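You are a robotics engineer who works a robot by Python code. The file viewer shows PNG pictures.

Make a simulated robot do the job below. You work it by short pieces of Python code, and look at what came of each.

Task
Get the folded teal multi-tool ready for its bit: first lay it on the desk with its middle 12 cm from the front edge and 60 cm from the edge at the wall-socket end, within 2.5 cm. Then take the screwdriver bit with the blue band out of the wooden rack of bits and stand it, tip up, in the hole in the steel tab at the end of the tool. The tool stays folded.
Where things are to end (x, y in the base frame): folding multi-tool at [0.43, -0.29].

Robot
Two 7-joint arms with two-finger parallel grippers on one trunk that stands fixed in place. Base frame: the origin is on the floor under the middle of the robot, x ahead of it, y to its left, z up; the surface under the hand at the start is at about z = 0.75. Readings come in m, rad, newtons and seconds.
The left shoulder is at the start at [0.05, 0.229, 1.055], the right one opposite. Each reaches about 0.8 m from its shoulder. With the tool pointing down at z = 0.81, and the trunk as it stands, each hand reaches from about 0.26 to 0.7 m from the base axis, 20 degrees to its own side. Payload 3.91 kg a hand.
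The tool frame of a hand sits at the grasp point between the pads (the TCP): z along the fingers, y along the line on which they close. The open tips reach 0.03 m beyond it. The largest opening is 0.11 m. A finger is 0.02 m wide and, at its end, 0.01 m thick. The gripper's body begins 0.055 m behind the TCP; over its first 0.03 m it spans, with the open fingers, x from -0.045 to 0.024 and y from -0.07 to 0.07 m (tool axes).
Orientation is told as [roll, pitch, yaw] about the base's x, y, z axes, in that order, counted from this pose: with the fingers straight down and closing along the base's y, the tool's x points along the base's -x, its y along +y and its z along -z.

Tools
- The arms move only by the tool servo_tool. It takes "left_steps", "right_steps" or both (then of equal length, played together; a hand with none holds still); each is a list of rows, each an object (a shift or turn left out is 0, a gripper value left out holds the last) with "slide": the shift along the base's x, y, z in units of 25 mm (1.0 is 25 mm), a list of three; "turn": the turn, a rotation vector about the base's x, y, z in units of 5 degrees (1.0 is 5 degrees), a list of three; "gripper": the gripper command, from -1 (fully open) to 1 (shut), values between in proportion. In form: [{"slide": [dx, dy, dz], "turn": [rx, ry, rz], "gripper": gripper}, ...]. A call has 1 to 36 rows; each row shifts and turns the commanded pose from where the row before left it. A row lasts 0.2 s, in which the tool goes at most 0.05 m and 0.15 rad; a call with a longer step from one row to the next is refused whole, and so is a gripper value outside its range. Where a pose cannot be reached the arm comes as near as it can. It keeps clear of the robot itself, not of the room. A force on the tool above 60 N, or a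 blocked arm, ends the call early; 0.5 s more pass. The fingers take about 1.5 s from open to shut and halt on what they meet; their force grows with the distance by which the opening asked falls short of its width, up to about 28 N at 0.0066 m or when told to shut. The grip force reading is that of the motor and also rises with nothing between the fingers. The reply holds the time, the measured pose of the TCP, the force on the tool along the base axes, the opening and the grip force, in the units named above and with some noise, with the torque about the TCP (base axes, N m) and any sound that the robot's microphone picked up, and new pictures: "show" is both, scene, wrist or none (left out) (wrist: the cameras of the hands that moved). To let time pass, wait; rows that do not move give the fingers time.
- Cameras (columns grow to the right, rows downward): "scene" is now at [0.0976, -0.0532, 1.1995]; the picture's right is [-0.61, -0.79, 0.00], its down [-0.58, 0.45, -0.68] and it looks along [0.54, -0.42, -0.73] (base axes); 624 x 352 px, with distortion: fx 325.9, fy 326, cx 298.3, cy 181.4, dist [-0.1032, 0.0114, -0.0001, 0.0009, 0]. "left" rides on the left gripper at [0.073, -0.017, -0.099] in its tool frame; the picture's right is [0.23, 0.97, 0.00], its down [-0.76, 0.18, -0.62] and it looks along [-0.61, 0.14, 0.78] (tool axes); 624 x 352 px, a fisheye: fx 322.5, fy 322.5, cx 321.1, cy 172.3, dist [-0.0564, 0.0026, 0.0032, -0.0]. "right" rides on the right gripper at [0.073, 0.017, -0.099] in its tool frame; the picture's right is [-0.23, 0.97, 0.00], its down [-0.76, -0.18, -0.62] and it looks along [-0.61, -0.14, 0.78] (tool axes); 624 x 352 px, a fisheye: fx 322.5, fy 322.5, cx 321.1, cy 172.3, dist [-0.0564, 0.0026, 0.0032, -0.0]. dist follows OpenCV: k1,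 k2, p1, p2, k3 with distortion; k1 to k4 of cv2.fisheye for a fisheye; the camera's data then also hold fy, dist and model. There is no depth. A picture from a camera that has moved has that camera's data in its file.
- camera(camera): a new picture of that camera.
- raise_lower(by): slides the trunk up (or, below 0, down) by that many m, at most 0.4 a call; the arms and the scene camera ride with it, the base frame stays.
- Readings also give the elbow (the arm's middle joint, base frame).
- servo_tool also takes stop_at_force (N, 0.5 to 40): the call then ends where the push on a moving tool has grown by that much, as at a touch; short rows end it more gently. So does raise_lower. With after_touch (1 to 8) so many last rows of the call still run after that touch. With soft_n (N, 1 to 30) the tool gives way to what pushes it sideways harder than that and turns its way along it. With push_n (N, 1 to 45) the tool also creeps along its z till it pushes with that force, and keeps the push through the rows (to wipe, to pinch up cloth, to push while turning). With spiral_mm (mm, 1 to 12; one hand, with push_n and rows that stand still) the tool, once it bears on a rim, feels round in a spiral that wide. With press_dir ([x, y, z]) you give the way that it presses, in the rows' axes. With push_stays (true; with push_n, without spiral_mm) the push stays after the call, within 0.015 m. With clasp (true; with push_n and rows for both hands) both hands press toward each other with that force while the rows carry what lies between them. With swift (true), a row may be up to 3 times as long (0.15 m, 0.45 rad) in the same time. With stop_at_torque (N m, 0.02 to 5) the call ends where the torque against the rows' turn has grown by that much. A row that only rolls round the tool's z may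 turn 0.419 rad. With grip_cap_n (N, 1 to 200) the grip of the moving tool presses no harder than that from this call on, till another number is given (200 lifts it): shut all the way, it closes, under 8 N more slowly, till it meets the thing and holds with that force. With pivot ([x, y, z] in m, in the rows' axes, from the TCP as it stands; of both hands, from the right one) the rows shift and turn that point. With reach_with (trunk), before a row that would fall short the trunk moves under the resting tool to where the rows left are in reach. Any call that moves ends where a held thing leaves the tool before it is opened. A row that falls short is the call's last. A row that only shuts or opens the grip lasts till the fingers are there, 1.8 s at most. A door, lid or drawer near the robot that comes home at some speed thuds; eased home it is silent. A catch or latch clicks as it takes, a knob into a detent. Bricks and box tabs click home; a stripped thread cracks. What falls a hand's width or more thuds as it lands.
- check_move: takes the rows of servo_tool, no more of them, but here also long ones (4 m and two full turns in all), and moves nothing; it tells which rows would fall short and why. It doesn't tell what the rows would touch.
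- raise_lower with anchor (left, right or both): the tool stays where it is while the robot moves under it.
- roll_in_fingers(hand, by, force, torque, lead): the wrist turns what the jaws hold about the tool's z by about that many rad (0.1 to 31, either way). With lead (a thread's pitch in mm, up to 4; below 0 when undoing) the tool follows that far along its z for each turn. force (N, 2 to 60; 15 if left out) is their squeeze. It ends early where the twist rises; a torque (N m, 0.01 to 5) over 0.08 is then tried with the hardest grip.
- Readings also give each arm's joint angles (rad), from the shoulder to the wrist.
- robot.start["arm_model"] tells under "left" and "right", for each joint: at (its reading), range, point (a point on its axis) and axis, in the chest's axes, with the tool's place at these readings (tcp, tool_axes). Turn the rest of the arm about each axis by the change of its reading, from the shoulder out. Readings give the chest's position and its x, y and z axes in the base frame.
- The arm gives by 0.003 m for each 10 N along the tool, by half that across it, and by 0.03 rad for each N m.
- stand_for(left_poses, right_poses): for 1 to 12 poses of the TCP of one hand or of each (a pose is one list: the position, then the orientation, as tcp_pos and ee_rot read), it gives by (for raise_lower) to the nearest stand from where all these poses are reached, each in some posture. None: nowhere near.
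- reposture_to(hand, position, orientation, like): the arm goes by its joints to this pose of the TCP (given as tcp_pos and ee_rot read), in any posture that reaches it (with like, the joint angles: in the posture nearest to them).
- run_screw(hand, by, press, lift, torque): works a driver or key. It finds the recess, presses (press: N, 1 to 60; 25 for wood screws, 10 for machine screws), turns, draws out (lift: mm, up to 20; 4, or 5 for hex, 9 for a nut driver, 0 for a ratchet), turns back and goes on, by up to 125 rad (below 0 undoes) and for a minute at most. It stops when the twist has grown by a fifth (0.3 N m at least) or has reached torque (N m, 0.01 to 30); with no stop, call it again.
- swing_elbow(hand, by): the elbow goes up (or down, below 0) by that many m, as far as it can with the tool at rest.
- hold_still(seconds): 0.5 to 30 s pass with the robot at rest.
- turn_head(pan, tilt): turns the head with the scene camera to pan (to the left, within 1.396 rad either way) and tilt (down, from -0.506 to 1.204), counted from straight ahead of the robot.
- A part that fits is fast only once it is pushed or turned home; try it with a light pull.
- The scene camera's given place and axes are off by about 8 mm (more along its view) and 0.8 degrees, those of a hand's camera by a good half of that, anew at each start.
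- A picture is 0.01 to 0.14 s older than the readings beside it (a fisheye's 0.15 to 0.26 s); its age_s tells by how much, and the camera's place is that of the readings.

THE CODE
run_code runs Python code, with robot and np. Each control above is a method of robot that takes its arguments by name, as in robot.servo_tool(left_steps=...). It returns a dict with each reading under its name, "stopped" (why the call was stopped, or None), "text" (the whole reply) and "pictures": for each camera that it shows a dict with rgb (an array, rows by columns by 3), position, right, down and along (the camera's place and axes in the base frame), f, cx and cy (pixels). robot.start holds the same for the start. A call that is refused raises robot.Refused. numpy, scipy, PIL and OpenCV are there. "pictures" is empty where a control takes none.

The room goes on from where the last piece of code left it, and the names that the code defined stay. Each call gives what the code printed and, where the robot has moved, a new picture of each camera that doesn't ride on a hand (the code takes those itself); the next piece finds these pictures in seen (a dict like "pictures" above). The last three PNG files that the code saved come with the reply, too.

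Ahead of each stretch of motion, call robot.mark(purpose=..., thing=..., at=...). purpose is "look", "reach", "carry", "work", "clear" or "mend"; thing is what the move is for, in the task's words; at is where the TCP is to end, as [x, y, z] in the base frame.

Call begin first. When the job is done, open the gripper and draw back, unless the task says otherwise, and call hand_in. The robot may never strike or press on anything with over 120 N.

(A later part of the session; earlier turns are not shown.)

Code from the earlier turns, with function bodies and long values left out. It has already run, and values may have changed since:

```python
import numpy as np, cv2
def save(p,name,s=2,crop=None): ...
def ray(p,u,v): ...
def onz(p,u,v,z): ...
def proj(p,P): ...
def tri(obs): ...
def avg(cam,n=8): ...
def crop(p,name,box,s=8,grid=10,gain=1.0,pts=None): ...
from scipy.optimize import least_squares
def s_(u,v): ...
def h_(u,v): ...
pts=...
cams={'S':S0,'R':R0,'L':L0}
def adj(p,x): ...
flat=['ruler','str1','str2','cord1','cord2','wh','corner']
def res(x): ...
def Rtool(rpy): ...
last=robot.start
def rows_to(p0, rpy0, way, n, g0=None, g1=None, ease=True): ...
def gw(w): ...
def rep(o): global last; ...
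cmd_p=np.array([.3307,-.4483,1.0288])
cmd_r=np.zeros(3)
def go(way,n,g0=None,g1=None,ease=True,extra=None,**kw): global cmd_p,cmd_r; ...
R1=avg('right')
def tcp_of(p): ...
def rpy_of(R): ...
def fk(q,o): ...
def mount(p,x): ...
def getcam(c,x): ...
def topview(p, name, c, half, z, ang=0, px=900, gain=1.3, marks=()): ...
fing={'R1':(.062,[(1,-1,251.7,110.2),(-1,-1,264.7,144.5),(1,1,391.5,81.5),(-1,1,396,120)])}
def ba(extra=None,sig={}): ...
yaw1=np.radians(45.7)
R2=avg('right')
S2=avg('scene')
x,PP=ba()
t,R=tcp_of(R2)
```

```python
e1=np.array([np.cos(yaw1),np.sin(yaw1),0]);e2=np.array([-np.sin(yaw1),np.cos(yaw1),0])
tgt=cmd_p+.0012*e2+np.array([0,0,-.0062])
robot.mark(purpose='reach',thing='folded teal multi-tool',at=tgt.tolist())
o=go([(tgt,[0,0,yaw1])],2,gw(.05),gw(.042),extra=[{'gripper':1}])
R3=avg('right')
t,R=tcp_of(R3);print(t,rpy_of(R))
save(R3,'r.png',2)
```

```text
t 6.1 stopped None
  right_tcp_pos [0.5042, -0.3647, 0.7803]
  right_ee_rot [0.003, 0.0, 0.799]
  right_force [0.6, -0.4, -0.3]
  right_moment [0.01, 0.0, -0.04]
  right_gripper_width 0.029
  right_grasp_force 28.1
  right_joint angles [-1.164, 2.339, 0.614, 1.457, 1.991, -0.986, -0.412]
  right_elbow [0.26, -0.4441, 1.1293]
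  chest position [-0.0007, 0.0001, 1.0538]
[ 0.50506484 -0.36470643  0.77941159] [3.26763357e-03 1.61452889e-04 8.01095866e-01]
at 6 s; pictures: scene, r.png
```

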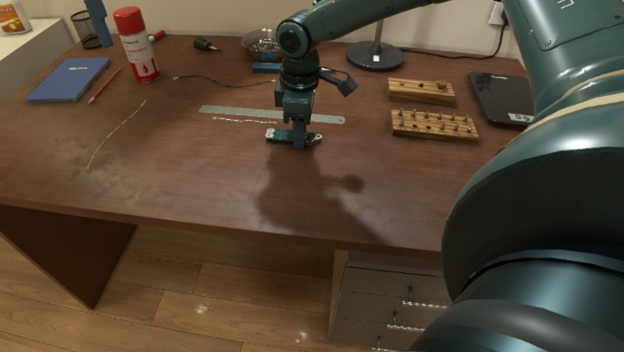

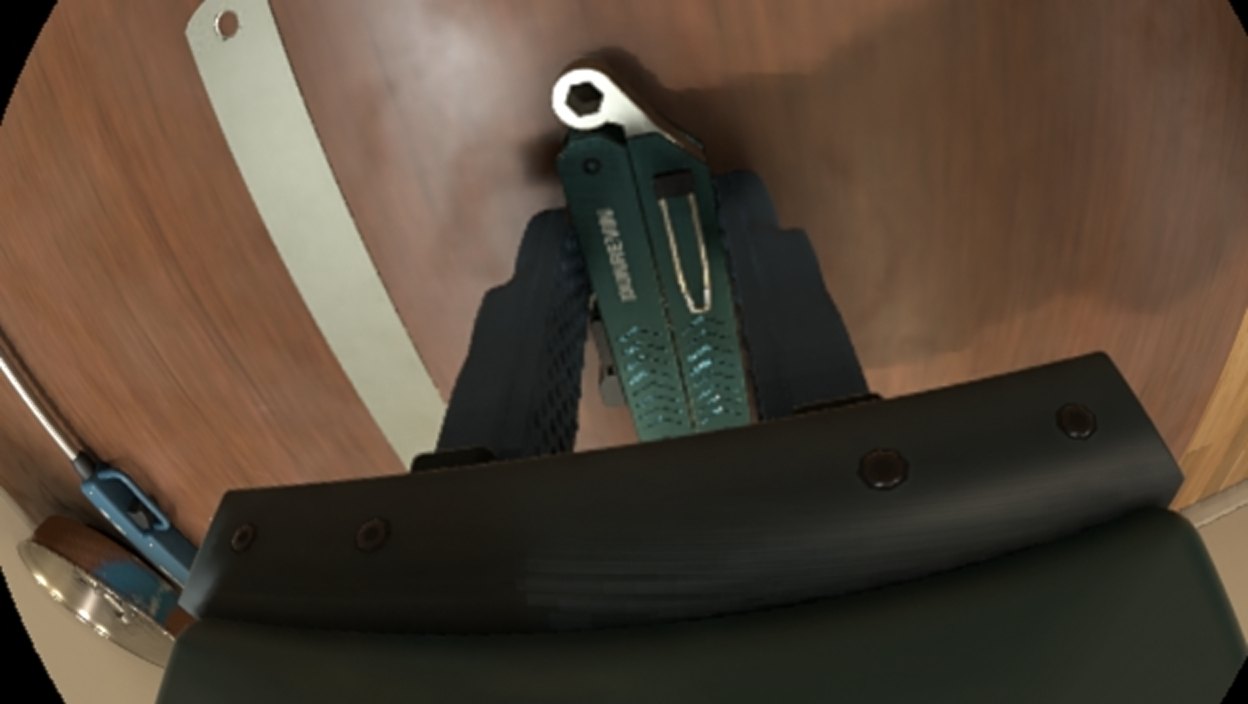

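```python
Sa=getcam('S',x);Ra=getcam('R',x);zt=x[18]
F=np.array([onz(Sa,u/2.5,v/2.5,zt)[:2] for u,v in((0,493),(600,568),(1100,627))])
E=np.array([onz(Sa,1295/2.5,148/2.5,zt)[:2],onz(Sa,1378/2.5,280/2.5,zt)[:2],onz(Ra,45,10,zt)[:2]])
def dline(Q,p):
    c=Q.mean(0);n=np.linalg.svd(Q-c)[2][1];return abs((np.array(p)-c)@n)
print('target to edges',dline(F,(.43,-.29)),dline(E,(.43,-.29)))
pl=np.array([.43,-.29,0])-.017*e1
robot.mark(purpose='carry',thing='folded teal multi-tool',at=[pl[0],pl[1],.779])
a=cmd_p.copy();b=np.array([pl[0],pl[1],.786]);r_=[0,0,yaw1]
up=np.array([0,0,1.])
o=go([(a+.016*up+.03*(b-a),r_),((a+b)/2*[1,1,0]+.808*up,r_),(b+.011*up-.04*(b-a),r_),(b,r_)],10)
R4=avg('right',4);t,R=tcp_of(R4);print(t,rpy_of(R))
save(R4,'r.png',2)
```

```text
target to edges 0.12069211635657888 0.593890767306895
t 8.5 stopped None
  right_tcp_pos [0.4179, -0.3029, 0.7863]
  right_ee_rot [0.003, 0.0, 0.799]
  right_force [0.3, 0.5, -2.6]
  right_moment [-0.06, 0.05, 0.05]
  right_gripper_width 0.029
  right_grasp_force 27.8
  right_joint angles [-0.974, 2.286, 0.499, 1.916, 1.789, -0.906, -0.024]
  right_elbow [0.2324, -0.4566, 1.1592]
  chest position [-0.0006, -0.0, 1.0538]
[ 0.41774485 -0.30446565  0.78523395] [0.00224316 0.00146617 0.80116672]
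at 9 s; pictures: scene, r.png
```

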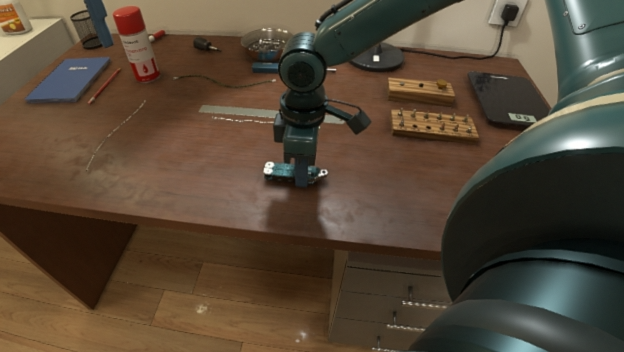

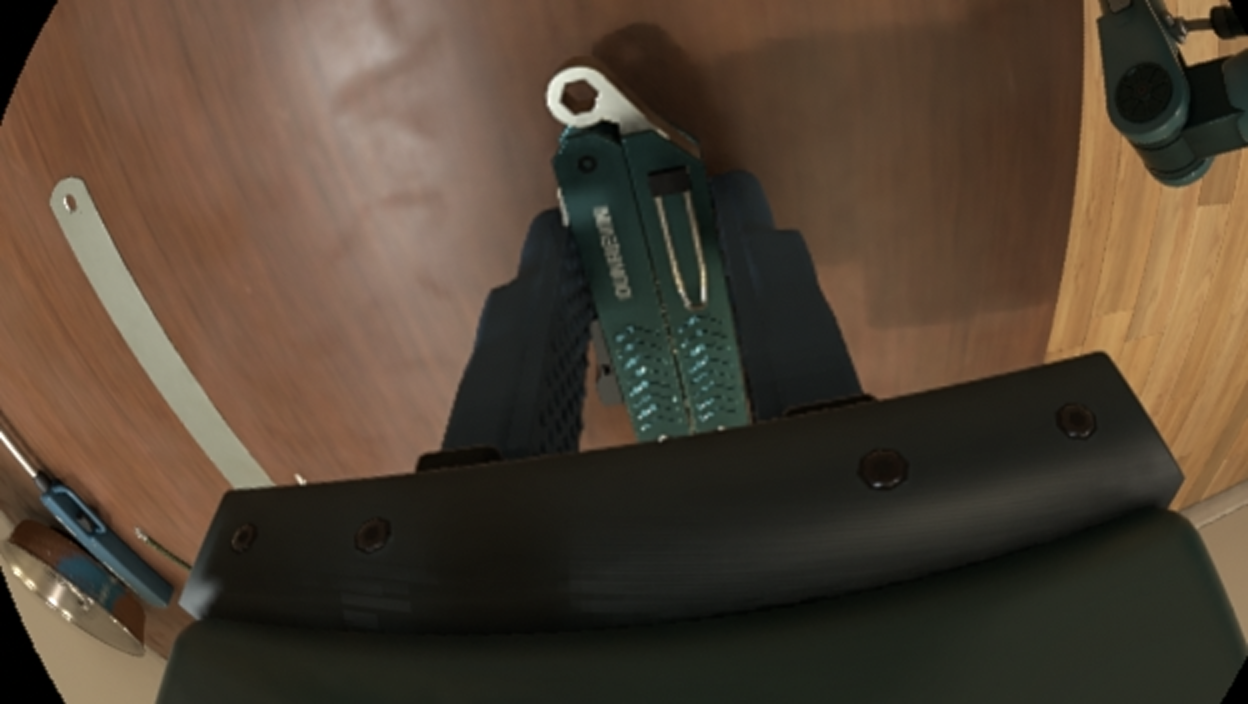

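```python
o=robot.servo_tool(right_steps=[{'slide':[0,0,-.12]},{'slide':[0,0,-.08]},{'slide':[0,0,-.06]},{'slide':[0,0,-.05]}],stop_at_force=3.0)
rep(o);print(o['text'][:300])
R5=avg('right',4);t,R=tcp_of(R5);print(t,rpy_of(R))
save(R5,'r.png',2)
```

```text
t 9.7 stopped None
  right_tcp_pos [0.4188, -0.3031, 0.7802]
  right_ee_rot [0.003, 0.0, 0.799]
  right_force [-0.3, -0.2, -0.4]
  right_moment [-0.03, 0.01, 0.0]
  right_gripper_width 0.029
  right_grasp_force 27.7
  right_joint angles [-0.993, 2.29, 0.497, 1.911, 1.778, -0.888, -0.019]
  right_elbow [0.2341, -0.4572, 1.1565]
  chest position [-0.0007, -0.0, 1.0538]
time: 9.7
left_tcp_pos: [0.4797, -0.0302, 1.0743]
left_ee_rot: [-0.001, 0.001, 0.001]
left_force: [0.0, 0.0, -0.1]
left_moment: [-0.02, 0.01, -0.01]
left_gripper_width: 0.1098
left_grasp_force: 0.0
left_joint angles: [1.881, 0.014, -1.325, 1.08, -1.4, 1.932, -2.005]
left_elbow: [0.3456, 0.2119, 1.15
[ 0.41712269 -0.30386707  0.77890926] [ 1.29706118e-03 -7.24124431e-04  7.99701561e-01]
at 10 s; pictures: scene, r.png
```

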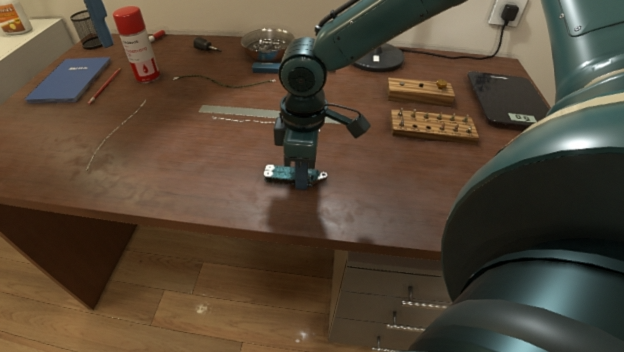

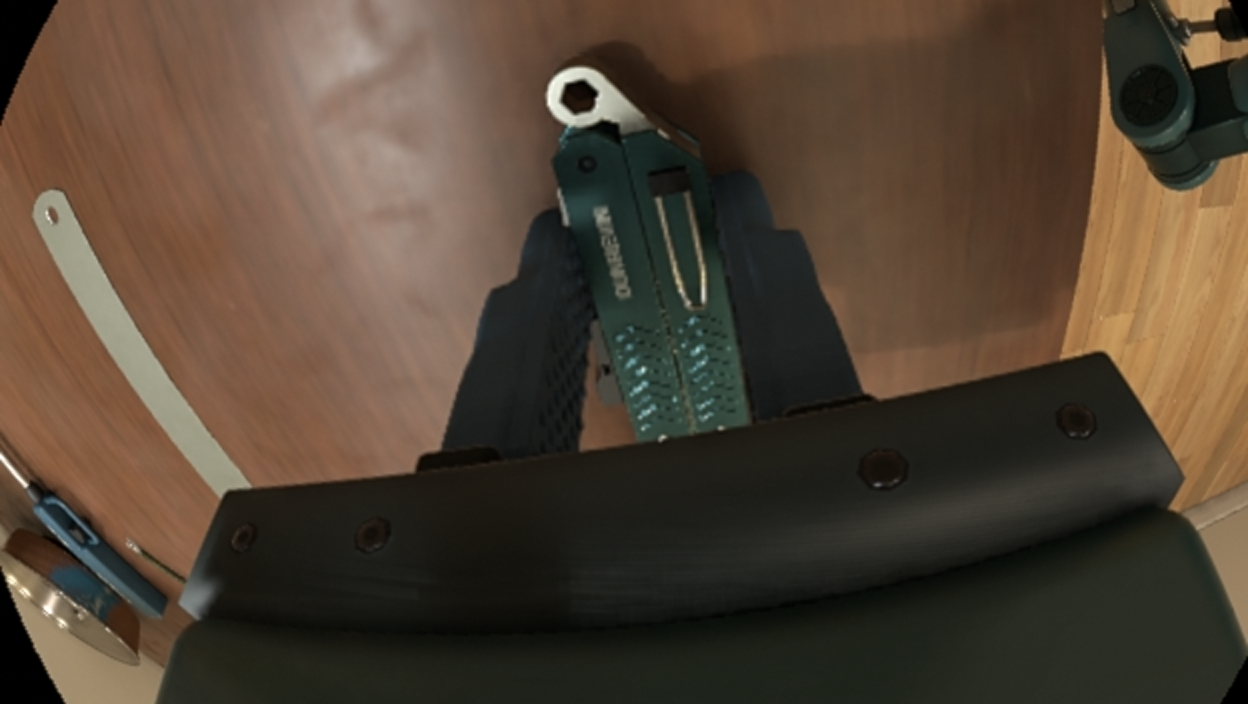

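```python
import time
cmd_p=cmd_p+np.array([0,0,-.31*.025])
robot.mark(purpose='clear',thing='folded teal multi-tool',at=cmd_p.tolist())
o=robot.servo_tool(right_steps=[{'gripper':gw(.044)}]);rep(o)
time.sleep(.4)
R6=avg('right',10);S6=avg('scene');t,R=tcp_of(R6);print(t,rpy_of(R))
save(R6,'r.png',2)
crop(R6,'a.png',(265,20,355,100),12,gain=1.2)
crop(S6,'c.png',(250,145,340,200),11,gain=1.3)
```

```text
t 10.2 stopped None
  right_tcp_pos [0.4188, -0.3031, 0.7802]
  right_ee_rot [0.003, -0.001, 0.799]
  right_force [-0.1, -0.2, 0.9]
  right_moment [-0.02, -0.01, 0.0]
  right_gripper_width 0.0437
  right_grasp_force 0.1
  right_joint angles [-0.993, 2.29, 0.497, 1.911, 1.778, -0.888, -0.019]
  right_elbow [0.2341, -0.4572, 1.1565]
  chest position [-0.0007, 0.0001, 1.0538]
[ 0.41714992 -0.30387335  0.778924  ] [ 0.00113959 -0.00088971  0.79958773]
at 10 s; pictures: scene, r.png, a.png, c.png
```

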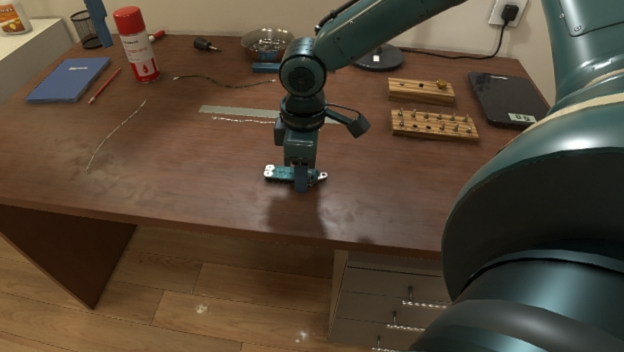

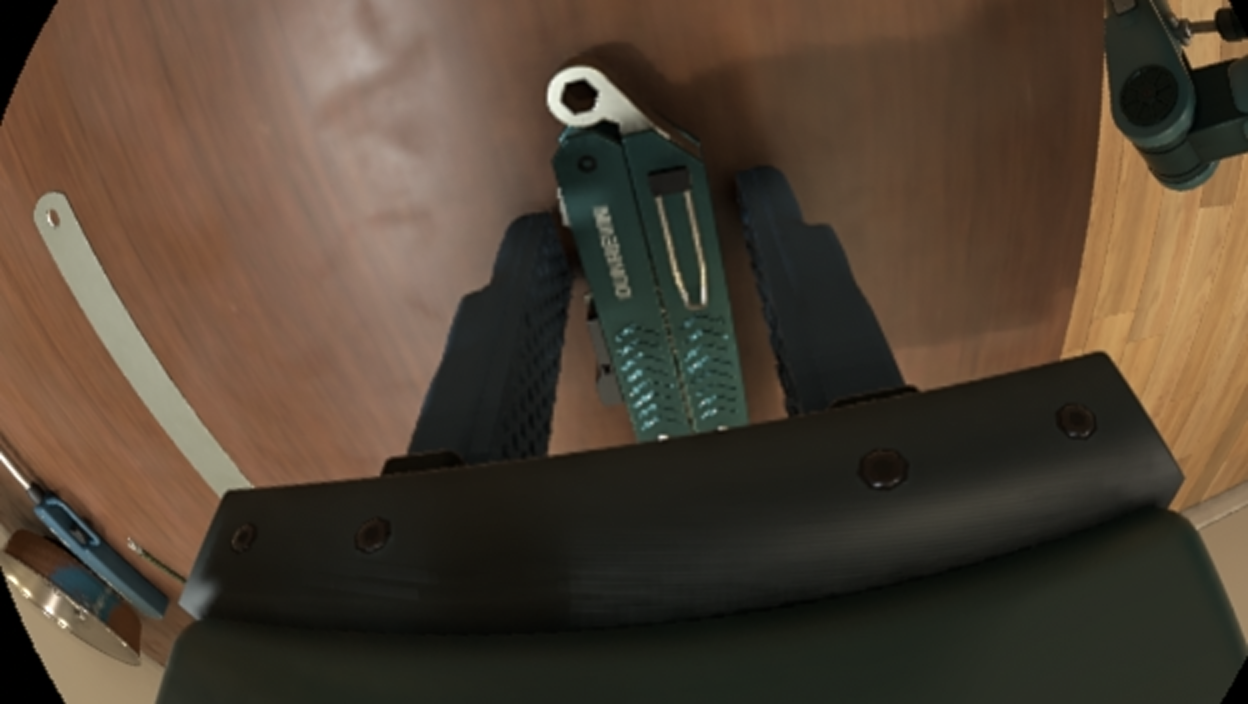

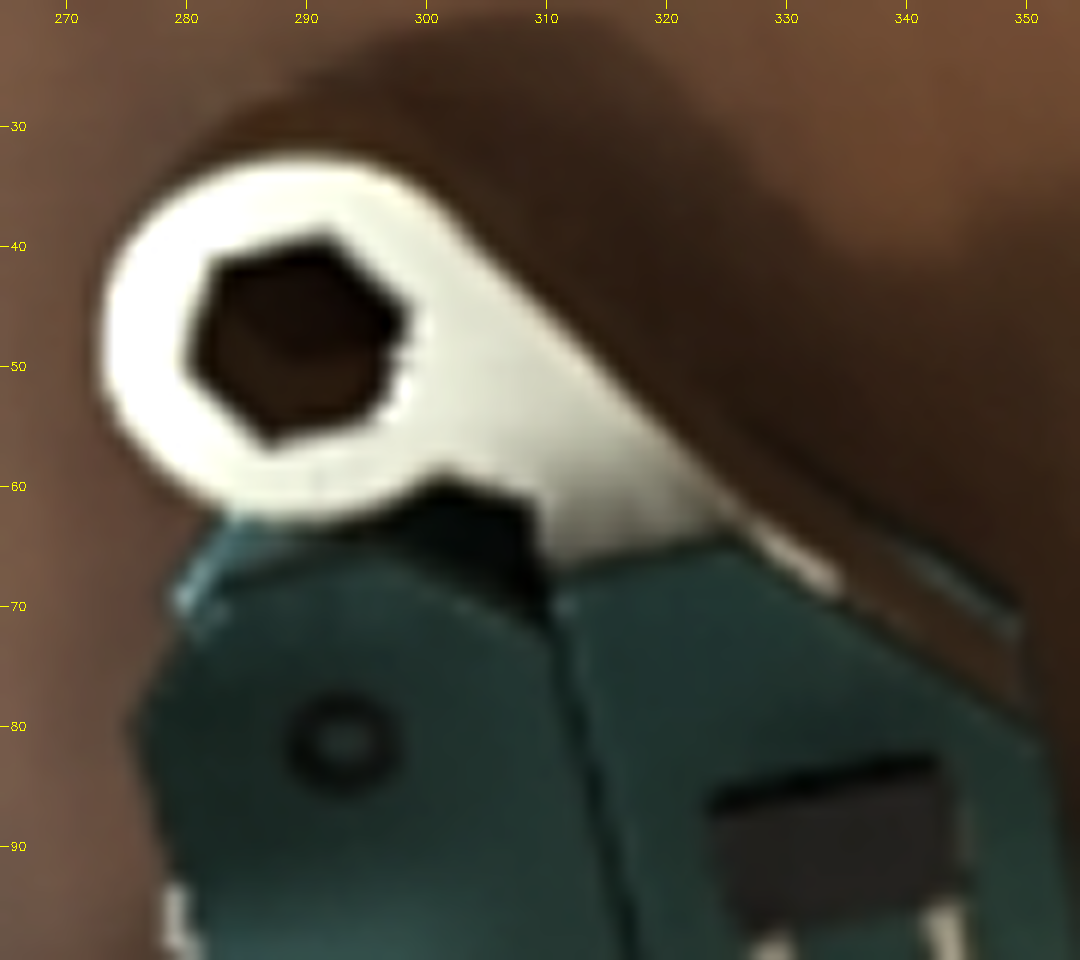

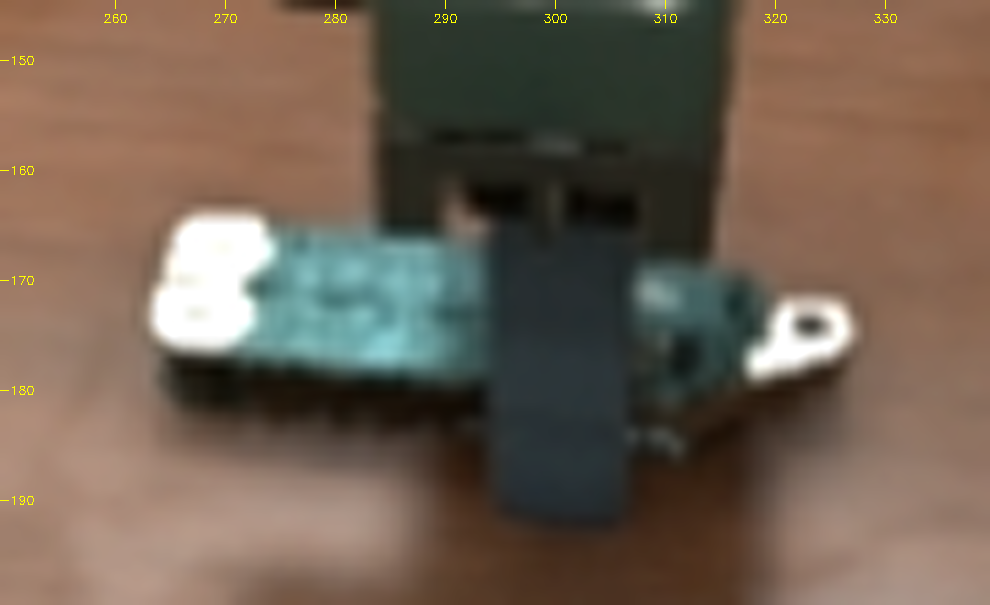

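```python
yaw2=np.radians(15.7)
robot.mark(purpose='reach',thing='screwdriver bit with the blue band',at=[.4025,-.553,.795])
a=cmd_p.copy()
way=[(a+[0,0,.026],[0,0,yaw1]),(a+[-.002,-.03,.056],[0,0,yaw1-.06]),(np.array([.406,-.48,.845]),[0,0,yaw2+.12]),(np.array([.4025,-.553,.832]),[0,0,yaw2])]
rows=rows_to(cmd_p,cmd_r,way,14)
for i,r in enumerate(rows):
    if i>=4: r['gripper']=gw(.044+(.028-.044)*min(1,(i-3)/8))
print(robot.check_move(right_steps=rows)['text'])
o=robot.servo_tool(right_steps=rows);rep(o)
cmd_p=way[-1][0];cmd_r=np.array(way[-1][1])
time.sleep(.4)
R7=avg('right',10);S7=avg('scene');t,R=tcp_of(R7);print(t,rpy_of(R))
save(R7,'r.png',2)
uv=proj(mount(R7,x[6:12]),PP['sl4'])[0];print(uv)
u,v=uv.round().astype(int)
crop(R7,'a.png',(u-30,v-25,u+30,v+35),16,gain=1.3)
```

```text
every row is in reach
t 13.6 stopped None
  right_tcp_pos [0.4026, -0.5537, 0.8336]
  right_ee_rot [0.004, 0.002, 0.275]
  right_force [0.6, -0.5, -0.2]
  right_moment [0.0, 0.0, -0.01]
  right_gripper_width 0.0285
  right_grasp_force 0.0
  right_joint angles [-0.623, 1.845, 0.272, 1.463, 1.848, -1.241, -0.311]
  right_elbow [0.1182, -0.5292, 1.1165]
  chest position [-0.0007, 0.0001, 1.0538]
[ 0.40008471 -0.55502609  0.83384481] [0.00308728 0.00112134 0.27608137]
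[326.87246025  83.2253522 ]
at 14 s; pictures: scene, r.png, a.png
```

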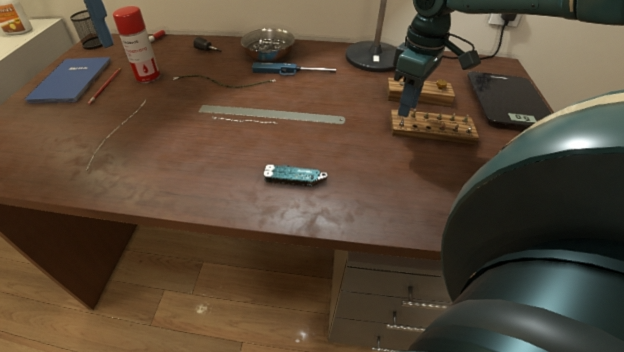

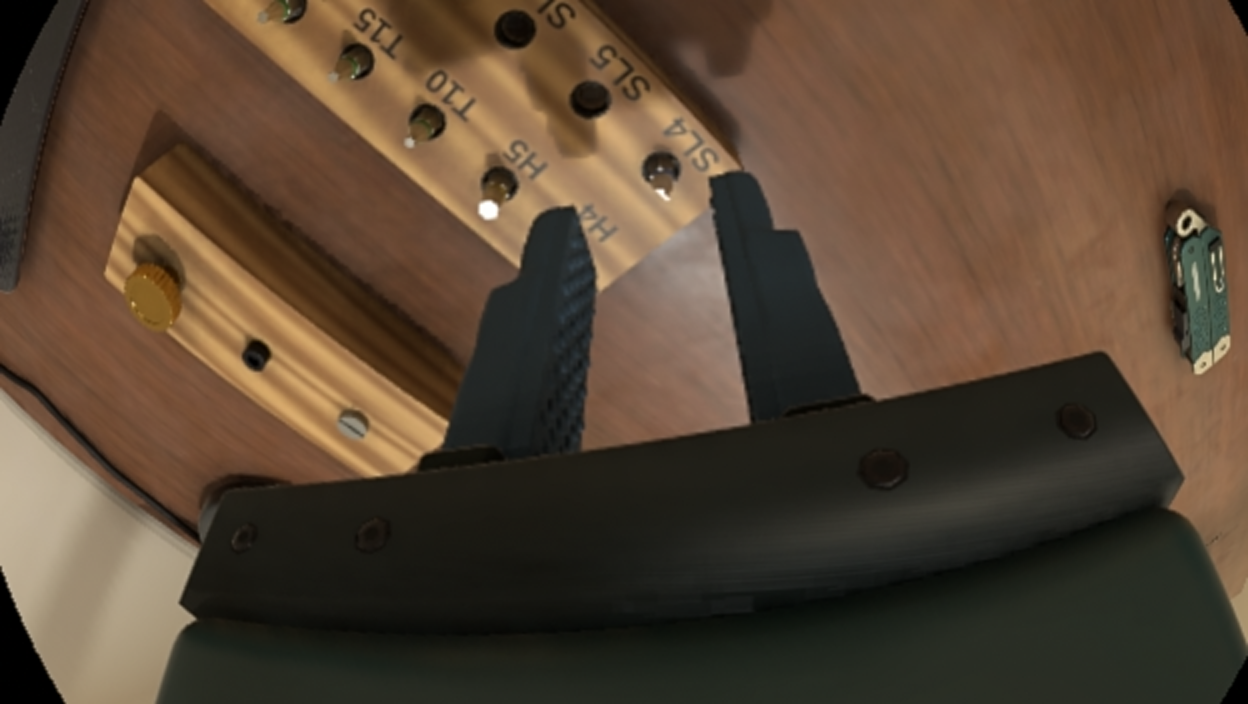

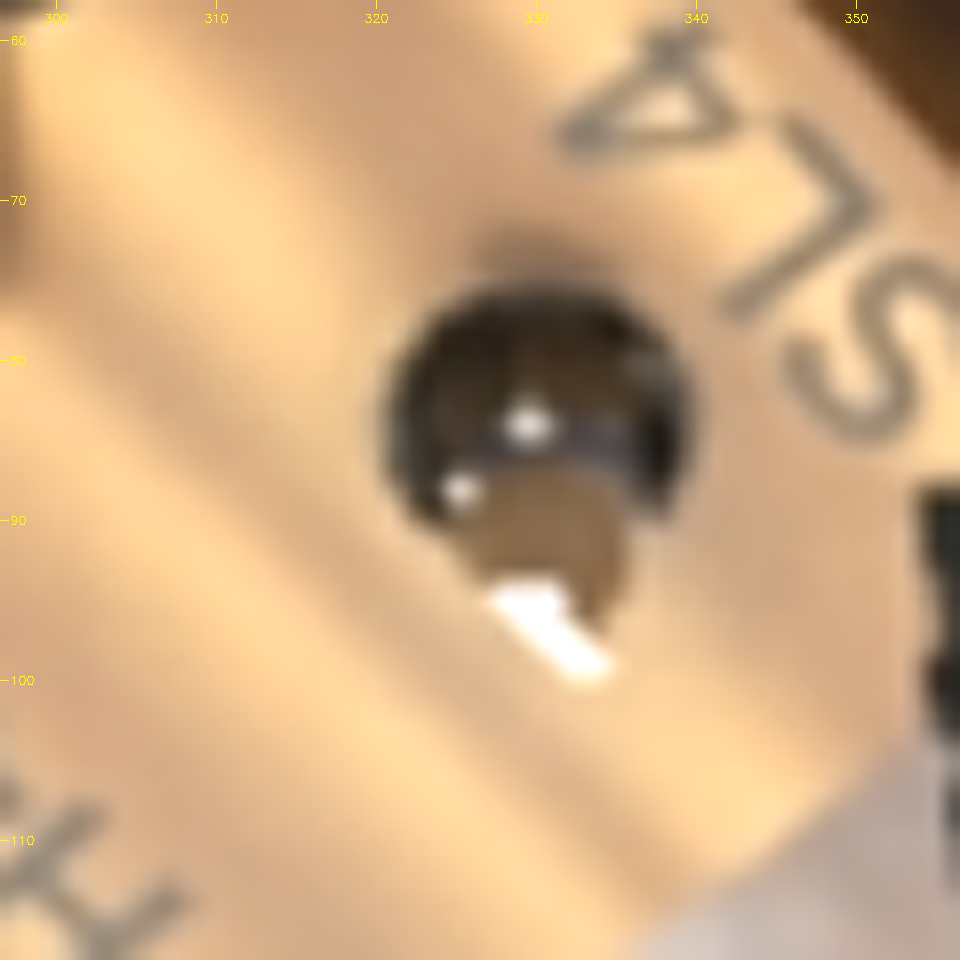

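```python
print(fk(last['right_joint angles'],last))
crop(R7,'a.png',(195,0,375,125),7,gain=1.3)
topview(mount(R7,x[6:12]),'b.png',PP['sl4'][:2],.014,.7625,np.radians(45),gain=1.6)
crop(S6,'c.png',(388,98,432,136),24,grid=5,gain=1.3)
```

```text
(array([ 0.40098801, -0.55405061,  0.8321643 ]), array([0.00287631, 0.00183086, 0.27720341]))
at 14 s; pictures: a.png, b.png, c.png
```

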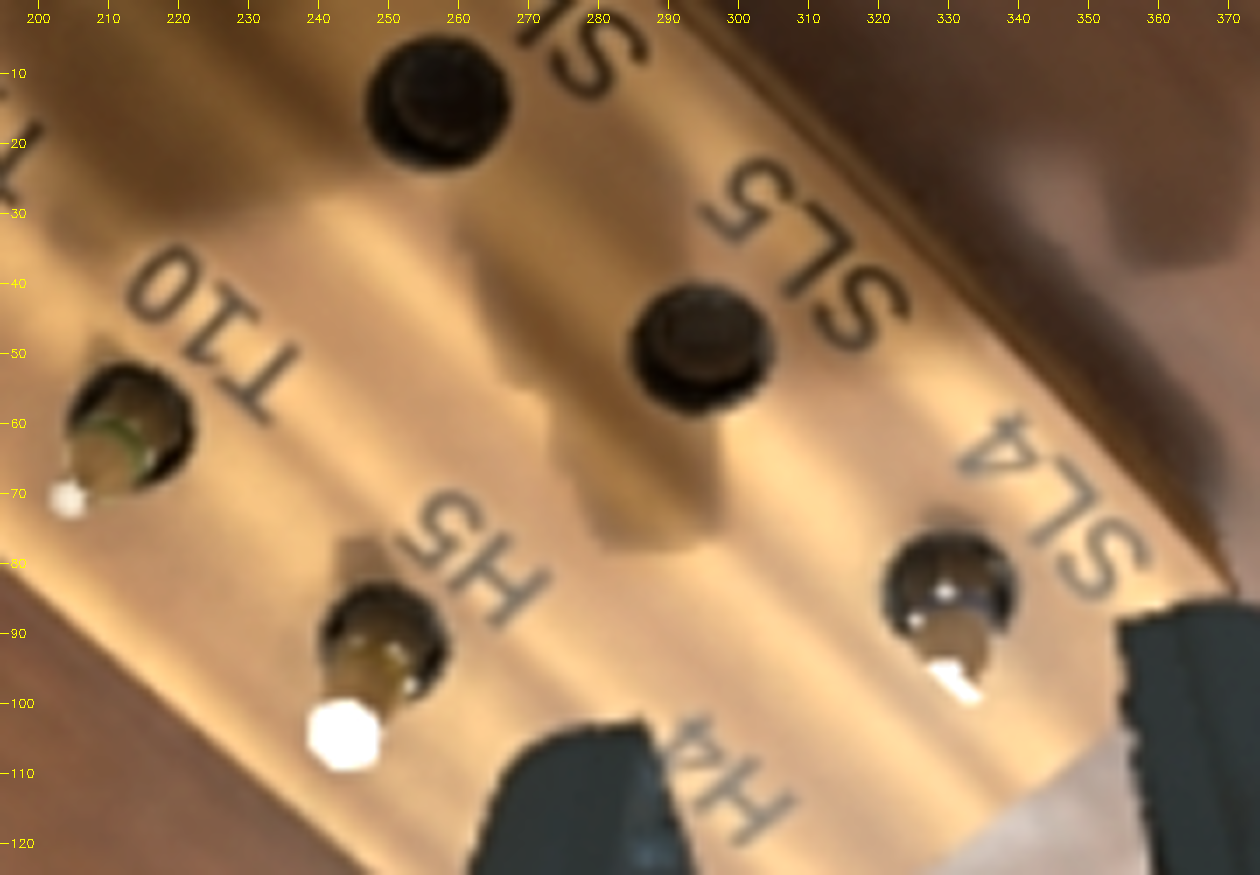

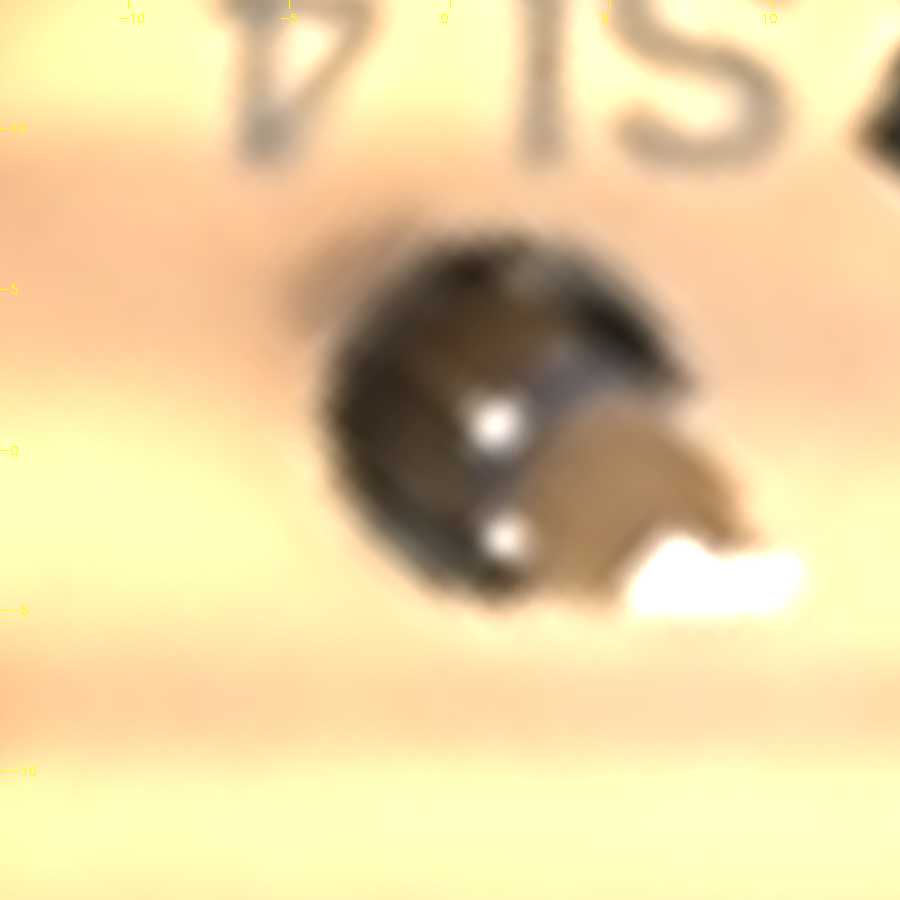

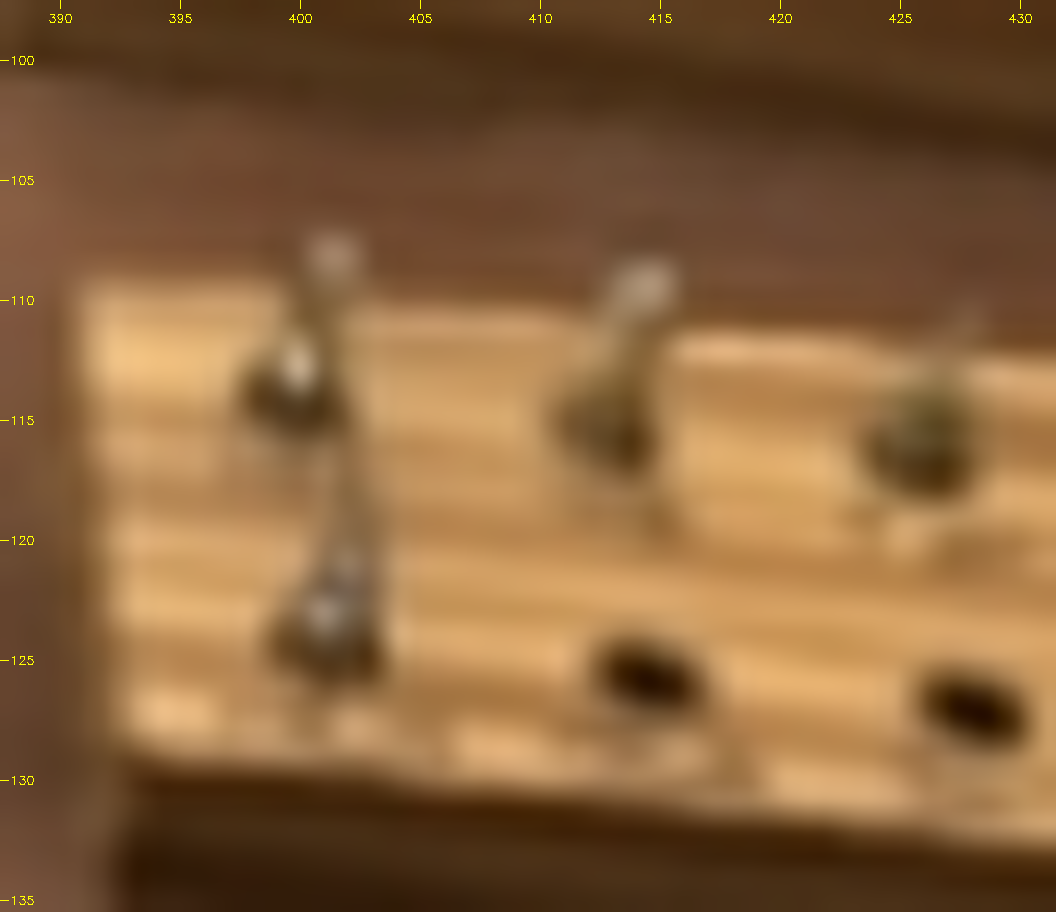

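```python
cams['R7']=R7;cams['R6']=R6
pts['sl4']['R7']=(330.0,84.3);pts['e1']['R7']=(294.7,49.4);pts['e2']['R7']=(257,14.2)
pts['h5']={'S':(412.7,115.3),'R':(223.5,103),'R7':(249.3,91.7)}
pts['h5t']={'S':(414.3,109.4),'R':(220.6,108.5),'R7':(243.7,104.6)}
pts['t10']={'S':(425.8,116.6),'R':(204.8,94.2),'R7':(213.3,60.5)}
pts['sl4t']={'R':(253,96),'R7':(331.2,97.2)}
pts['knob']['R7']=h_(152,299)
pts['holeN']={'S':(323.2,174.0),'R6':(289.3,47.6),'R7':h_(1187,223)}
NP=22
def ba(sig={}):
    names=list(pts);rc=[c for c in cams if c[0]=='R']
    X0=np.array([tri([(cams[c],*uv) for c,uv in pts[n].items()])[0] for n in names])
    n0=NP+3*len(rc)
    def mk(x):
        cs={c:getcam(c,x) for c in cams}
        for i,c in enumerate(rc): cs[c]['position']=cs[c]['position']+x[NP+3*i:NP+3*i+3]
        return cs
    def res(x):
        r=[];cs=mk(x)
        for i in range(3):
            d=x[6*i:6*i+6];k=1 if i==0 else .55
            r+=list(d[:3]/(.006*k))+list(d[3:]/(np.radians(.6)*k))
        zt=x[18];X=x[n0:].reshape(-1,3)
        r+=[x[19]/.002,x[20]/.001,x[21]/.001,(zt-.75)/.01]+list(x[NP:n0]/.0006)
        for c,(w,L) in fing.items():
            t,R=tcp_of(cams[c]);cc=getcam(c,x)
            for sx,sy,u,v in L:
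                P=t+R@[sx*(.01+x[20]),sy*(w/2+x[19]),.03+x[21]]
                r+=list((proj(cc,P)[0]-(u,v))/.6)
        D=dict(zip(names,X))
        for n,P in D.items():
            for c,uv in pts[n].items(): r+=list((proj(cs[c],P)[0]-uv)/sig.get(n,.5))
            if n in flat: r.append((P[2]-zt-.001)/.001)
        for n in ('e2','sl4','h5','t10','h4','h3','t25'): r.append((D[n][2]-D['e1'][2])/.0003)
        r.append((D['hole'][2]-D['holeN'][2])/.0001)
        r.append((D['h5t'][2]-D['sl4t'][2])/.0005)
        return np.array(r)
    o=least_squares(res,np.r_[np.zeros(18),.76,0,0,0,np.zeros(3*len(rc)),X0.ravel()],loss='soft_l1',x_scale=.01)
    C=np.linalg.inv(o.jac.T@o.jac)
    print(o.cost,o.x[:18].reshape(3,6).round(4),'table',o.x[18:NP].round(4),'sd',np.sqrt(np.diag(C))[6:12].round(4),np.sqrt(C[18,18]))
    print(dict(zip(rc,o.x[NP:n0].reshape(-1,3).round(4).tolist())))
    return o.x,dict(zip(names,o.x[n0:].reshape(-1,3))),mk(o.x)
x,PP,CS=ba()
for n in ('hole','holeN','screw','e1','e2','sl4','sl4t','h5','h5t','t10','h3'): print(n,PP[n].round(4))
t,R=tcp_of(R7);t=t+CS['R7']['position']-getcam('R7',x)['position']
print(t,R.T@(PP['sl4']-t),R.T@(PP['sl4t']-t))
topview(CS['R7'],'b.png',PP['h5t'][:2],.008,PP['h5t'][2],np.radians(45),gain=1.)
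topview(CS['R6'],'a.png',PP['holeN'][:2],.008,PP['holeN'][2],yaw1,gain=1.)
```

```text
22.824117161999325 [[ 0.0048 -0.0031 -0.0148  0.0062  0.0092  0.0128]
 [-0.0038 -0.002  -0.0004  0.0058 -0.0075 -0.0003]
 [ 0.0029  0.0064 -0.0095  0.0067  0.0005  0.0001]] table [ 7.468e-01  1.300e-03 -1.000e-04 -5.000e-04] sd [0.0007 0.0005 0.0015 0.0024 0.0026 0.002 ] 0.002096059350138451
{'R': [0.0002, 0.0003, 0.0004], 'R1': [-0.0009, -0.0007, 0.0001], 'R2': [0.0, 0.0001, 0.0002], 'R7': [0.0004, -0.0002, -0.0004], 'R6': [-0.0001, 0.0002, -0.0]}
hole [ 0.4819 -0.3943  0.7613]
holeN [ 0.3943 -0.334   0.7613]
screw [ 0.4928 -0.3867  0.7635]
e1 [ 0.3813 -0.5716  0.7673]
e2 [ 0.3613 -0.5915  0.7673]
sl4 [ 0.4012 -0.5517  0.7673]
sl4t [ 0.4022 -0.5514  0.7822]
h5 [ 0.407  -0.5975  0.7673]
h5t [ 0.4077 -0.5976  0.7822]
t10 [ 0.3871 -0.6175  0.7673]
h3 [ 0.3022 -0.6516  0.7673]
[ 0.40048928 -0.55520174  0.83339588] [-0.00172622  0.00293111  0.06607865] [-0.00275798  0.00306954  0.05124151]
at 14 s; pictures: b.png, a.png
```

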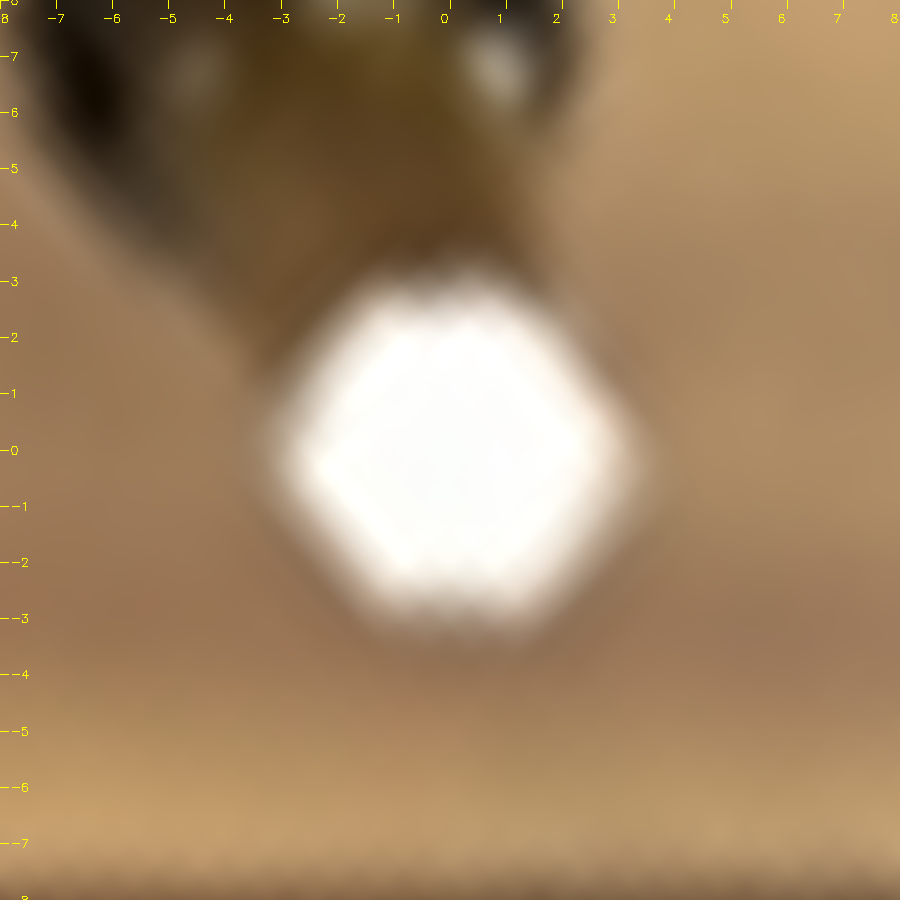

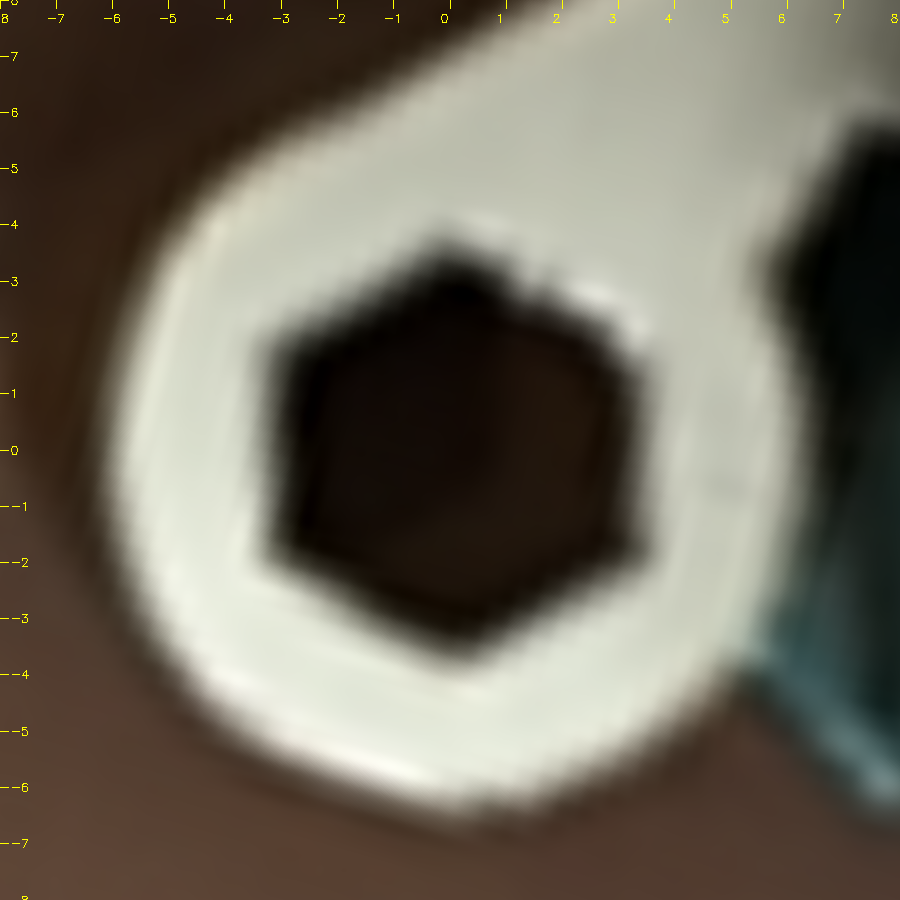

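```python
yaw2=np.radians(15.2)
ex=np.array([np.cos(yaw2),np.sin(yaw2),0])
bitxy=np.array([.4016,-.5516,0])
g=bitxy+.002*ex+[.0012,.0003,0]
robot.mark(purpose='reach',thing='screwdriver bit with the blue band',at=[g[0],g[1],.798])
o=go([(g+[0,0,.816],[0,0,yaw2]),(g+[0,0,.8015],[0,0,yaw2])],5,gw(.028),gw(.019))
time.sleep(.4)
R8=avg('right',12);S8=avg('scene');t,R=tcp_of(R8);print(t,rpy_of(R),fk(last['right_joint angles'],last))
save(R8,'r.png',2)
uv=proj(mount(R8,x[6:12]),PP['sl4'])[0];print(uv)
u,v=uv.round().astype(int)
crop(R8,'a.png',(u-32,v-22,u+32,v+42),15,gain=1.6)
crop(S8,'c.png',(380,95,435,140),18,grid=5,gain=1.3)
```

```text
t 14.9 stopped None
  right_tcp_pos [0.4052, -0.5513, 0.8025]
  right_ee_rot [0.002, 0.003, 0.268]
  right_force [-0.6, -0.1, 0.2]
  right_moment [-0.02, 0.02, -0.03]
  right_gripper_width 0.0187
  right_grasp_force 0.0
  right_joint angles [-0.756, 1.878, 0.295, 1.445, 1.881, -1.138, -0.304]
  right_elbow [0.1315, -0.5211, 1.116]
  chest position [-0.0006, 0.0001, 1.0538]
[ 0.40478342 -0.55109662  0.8012778 ] [0.00361914 0.00330037 0.26985752] (array([ 0.40398987, -0.55116651,  0.80129853]), array([0.00251368, 0.00415153, 0.26773311]))
[323.12558911 102.71349262]
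at 15 s; pictures: scene, r.png, a.png, c.png
```

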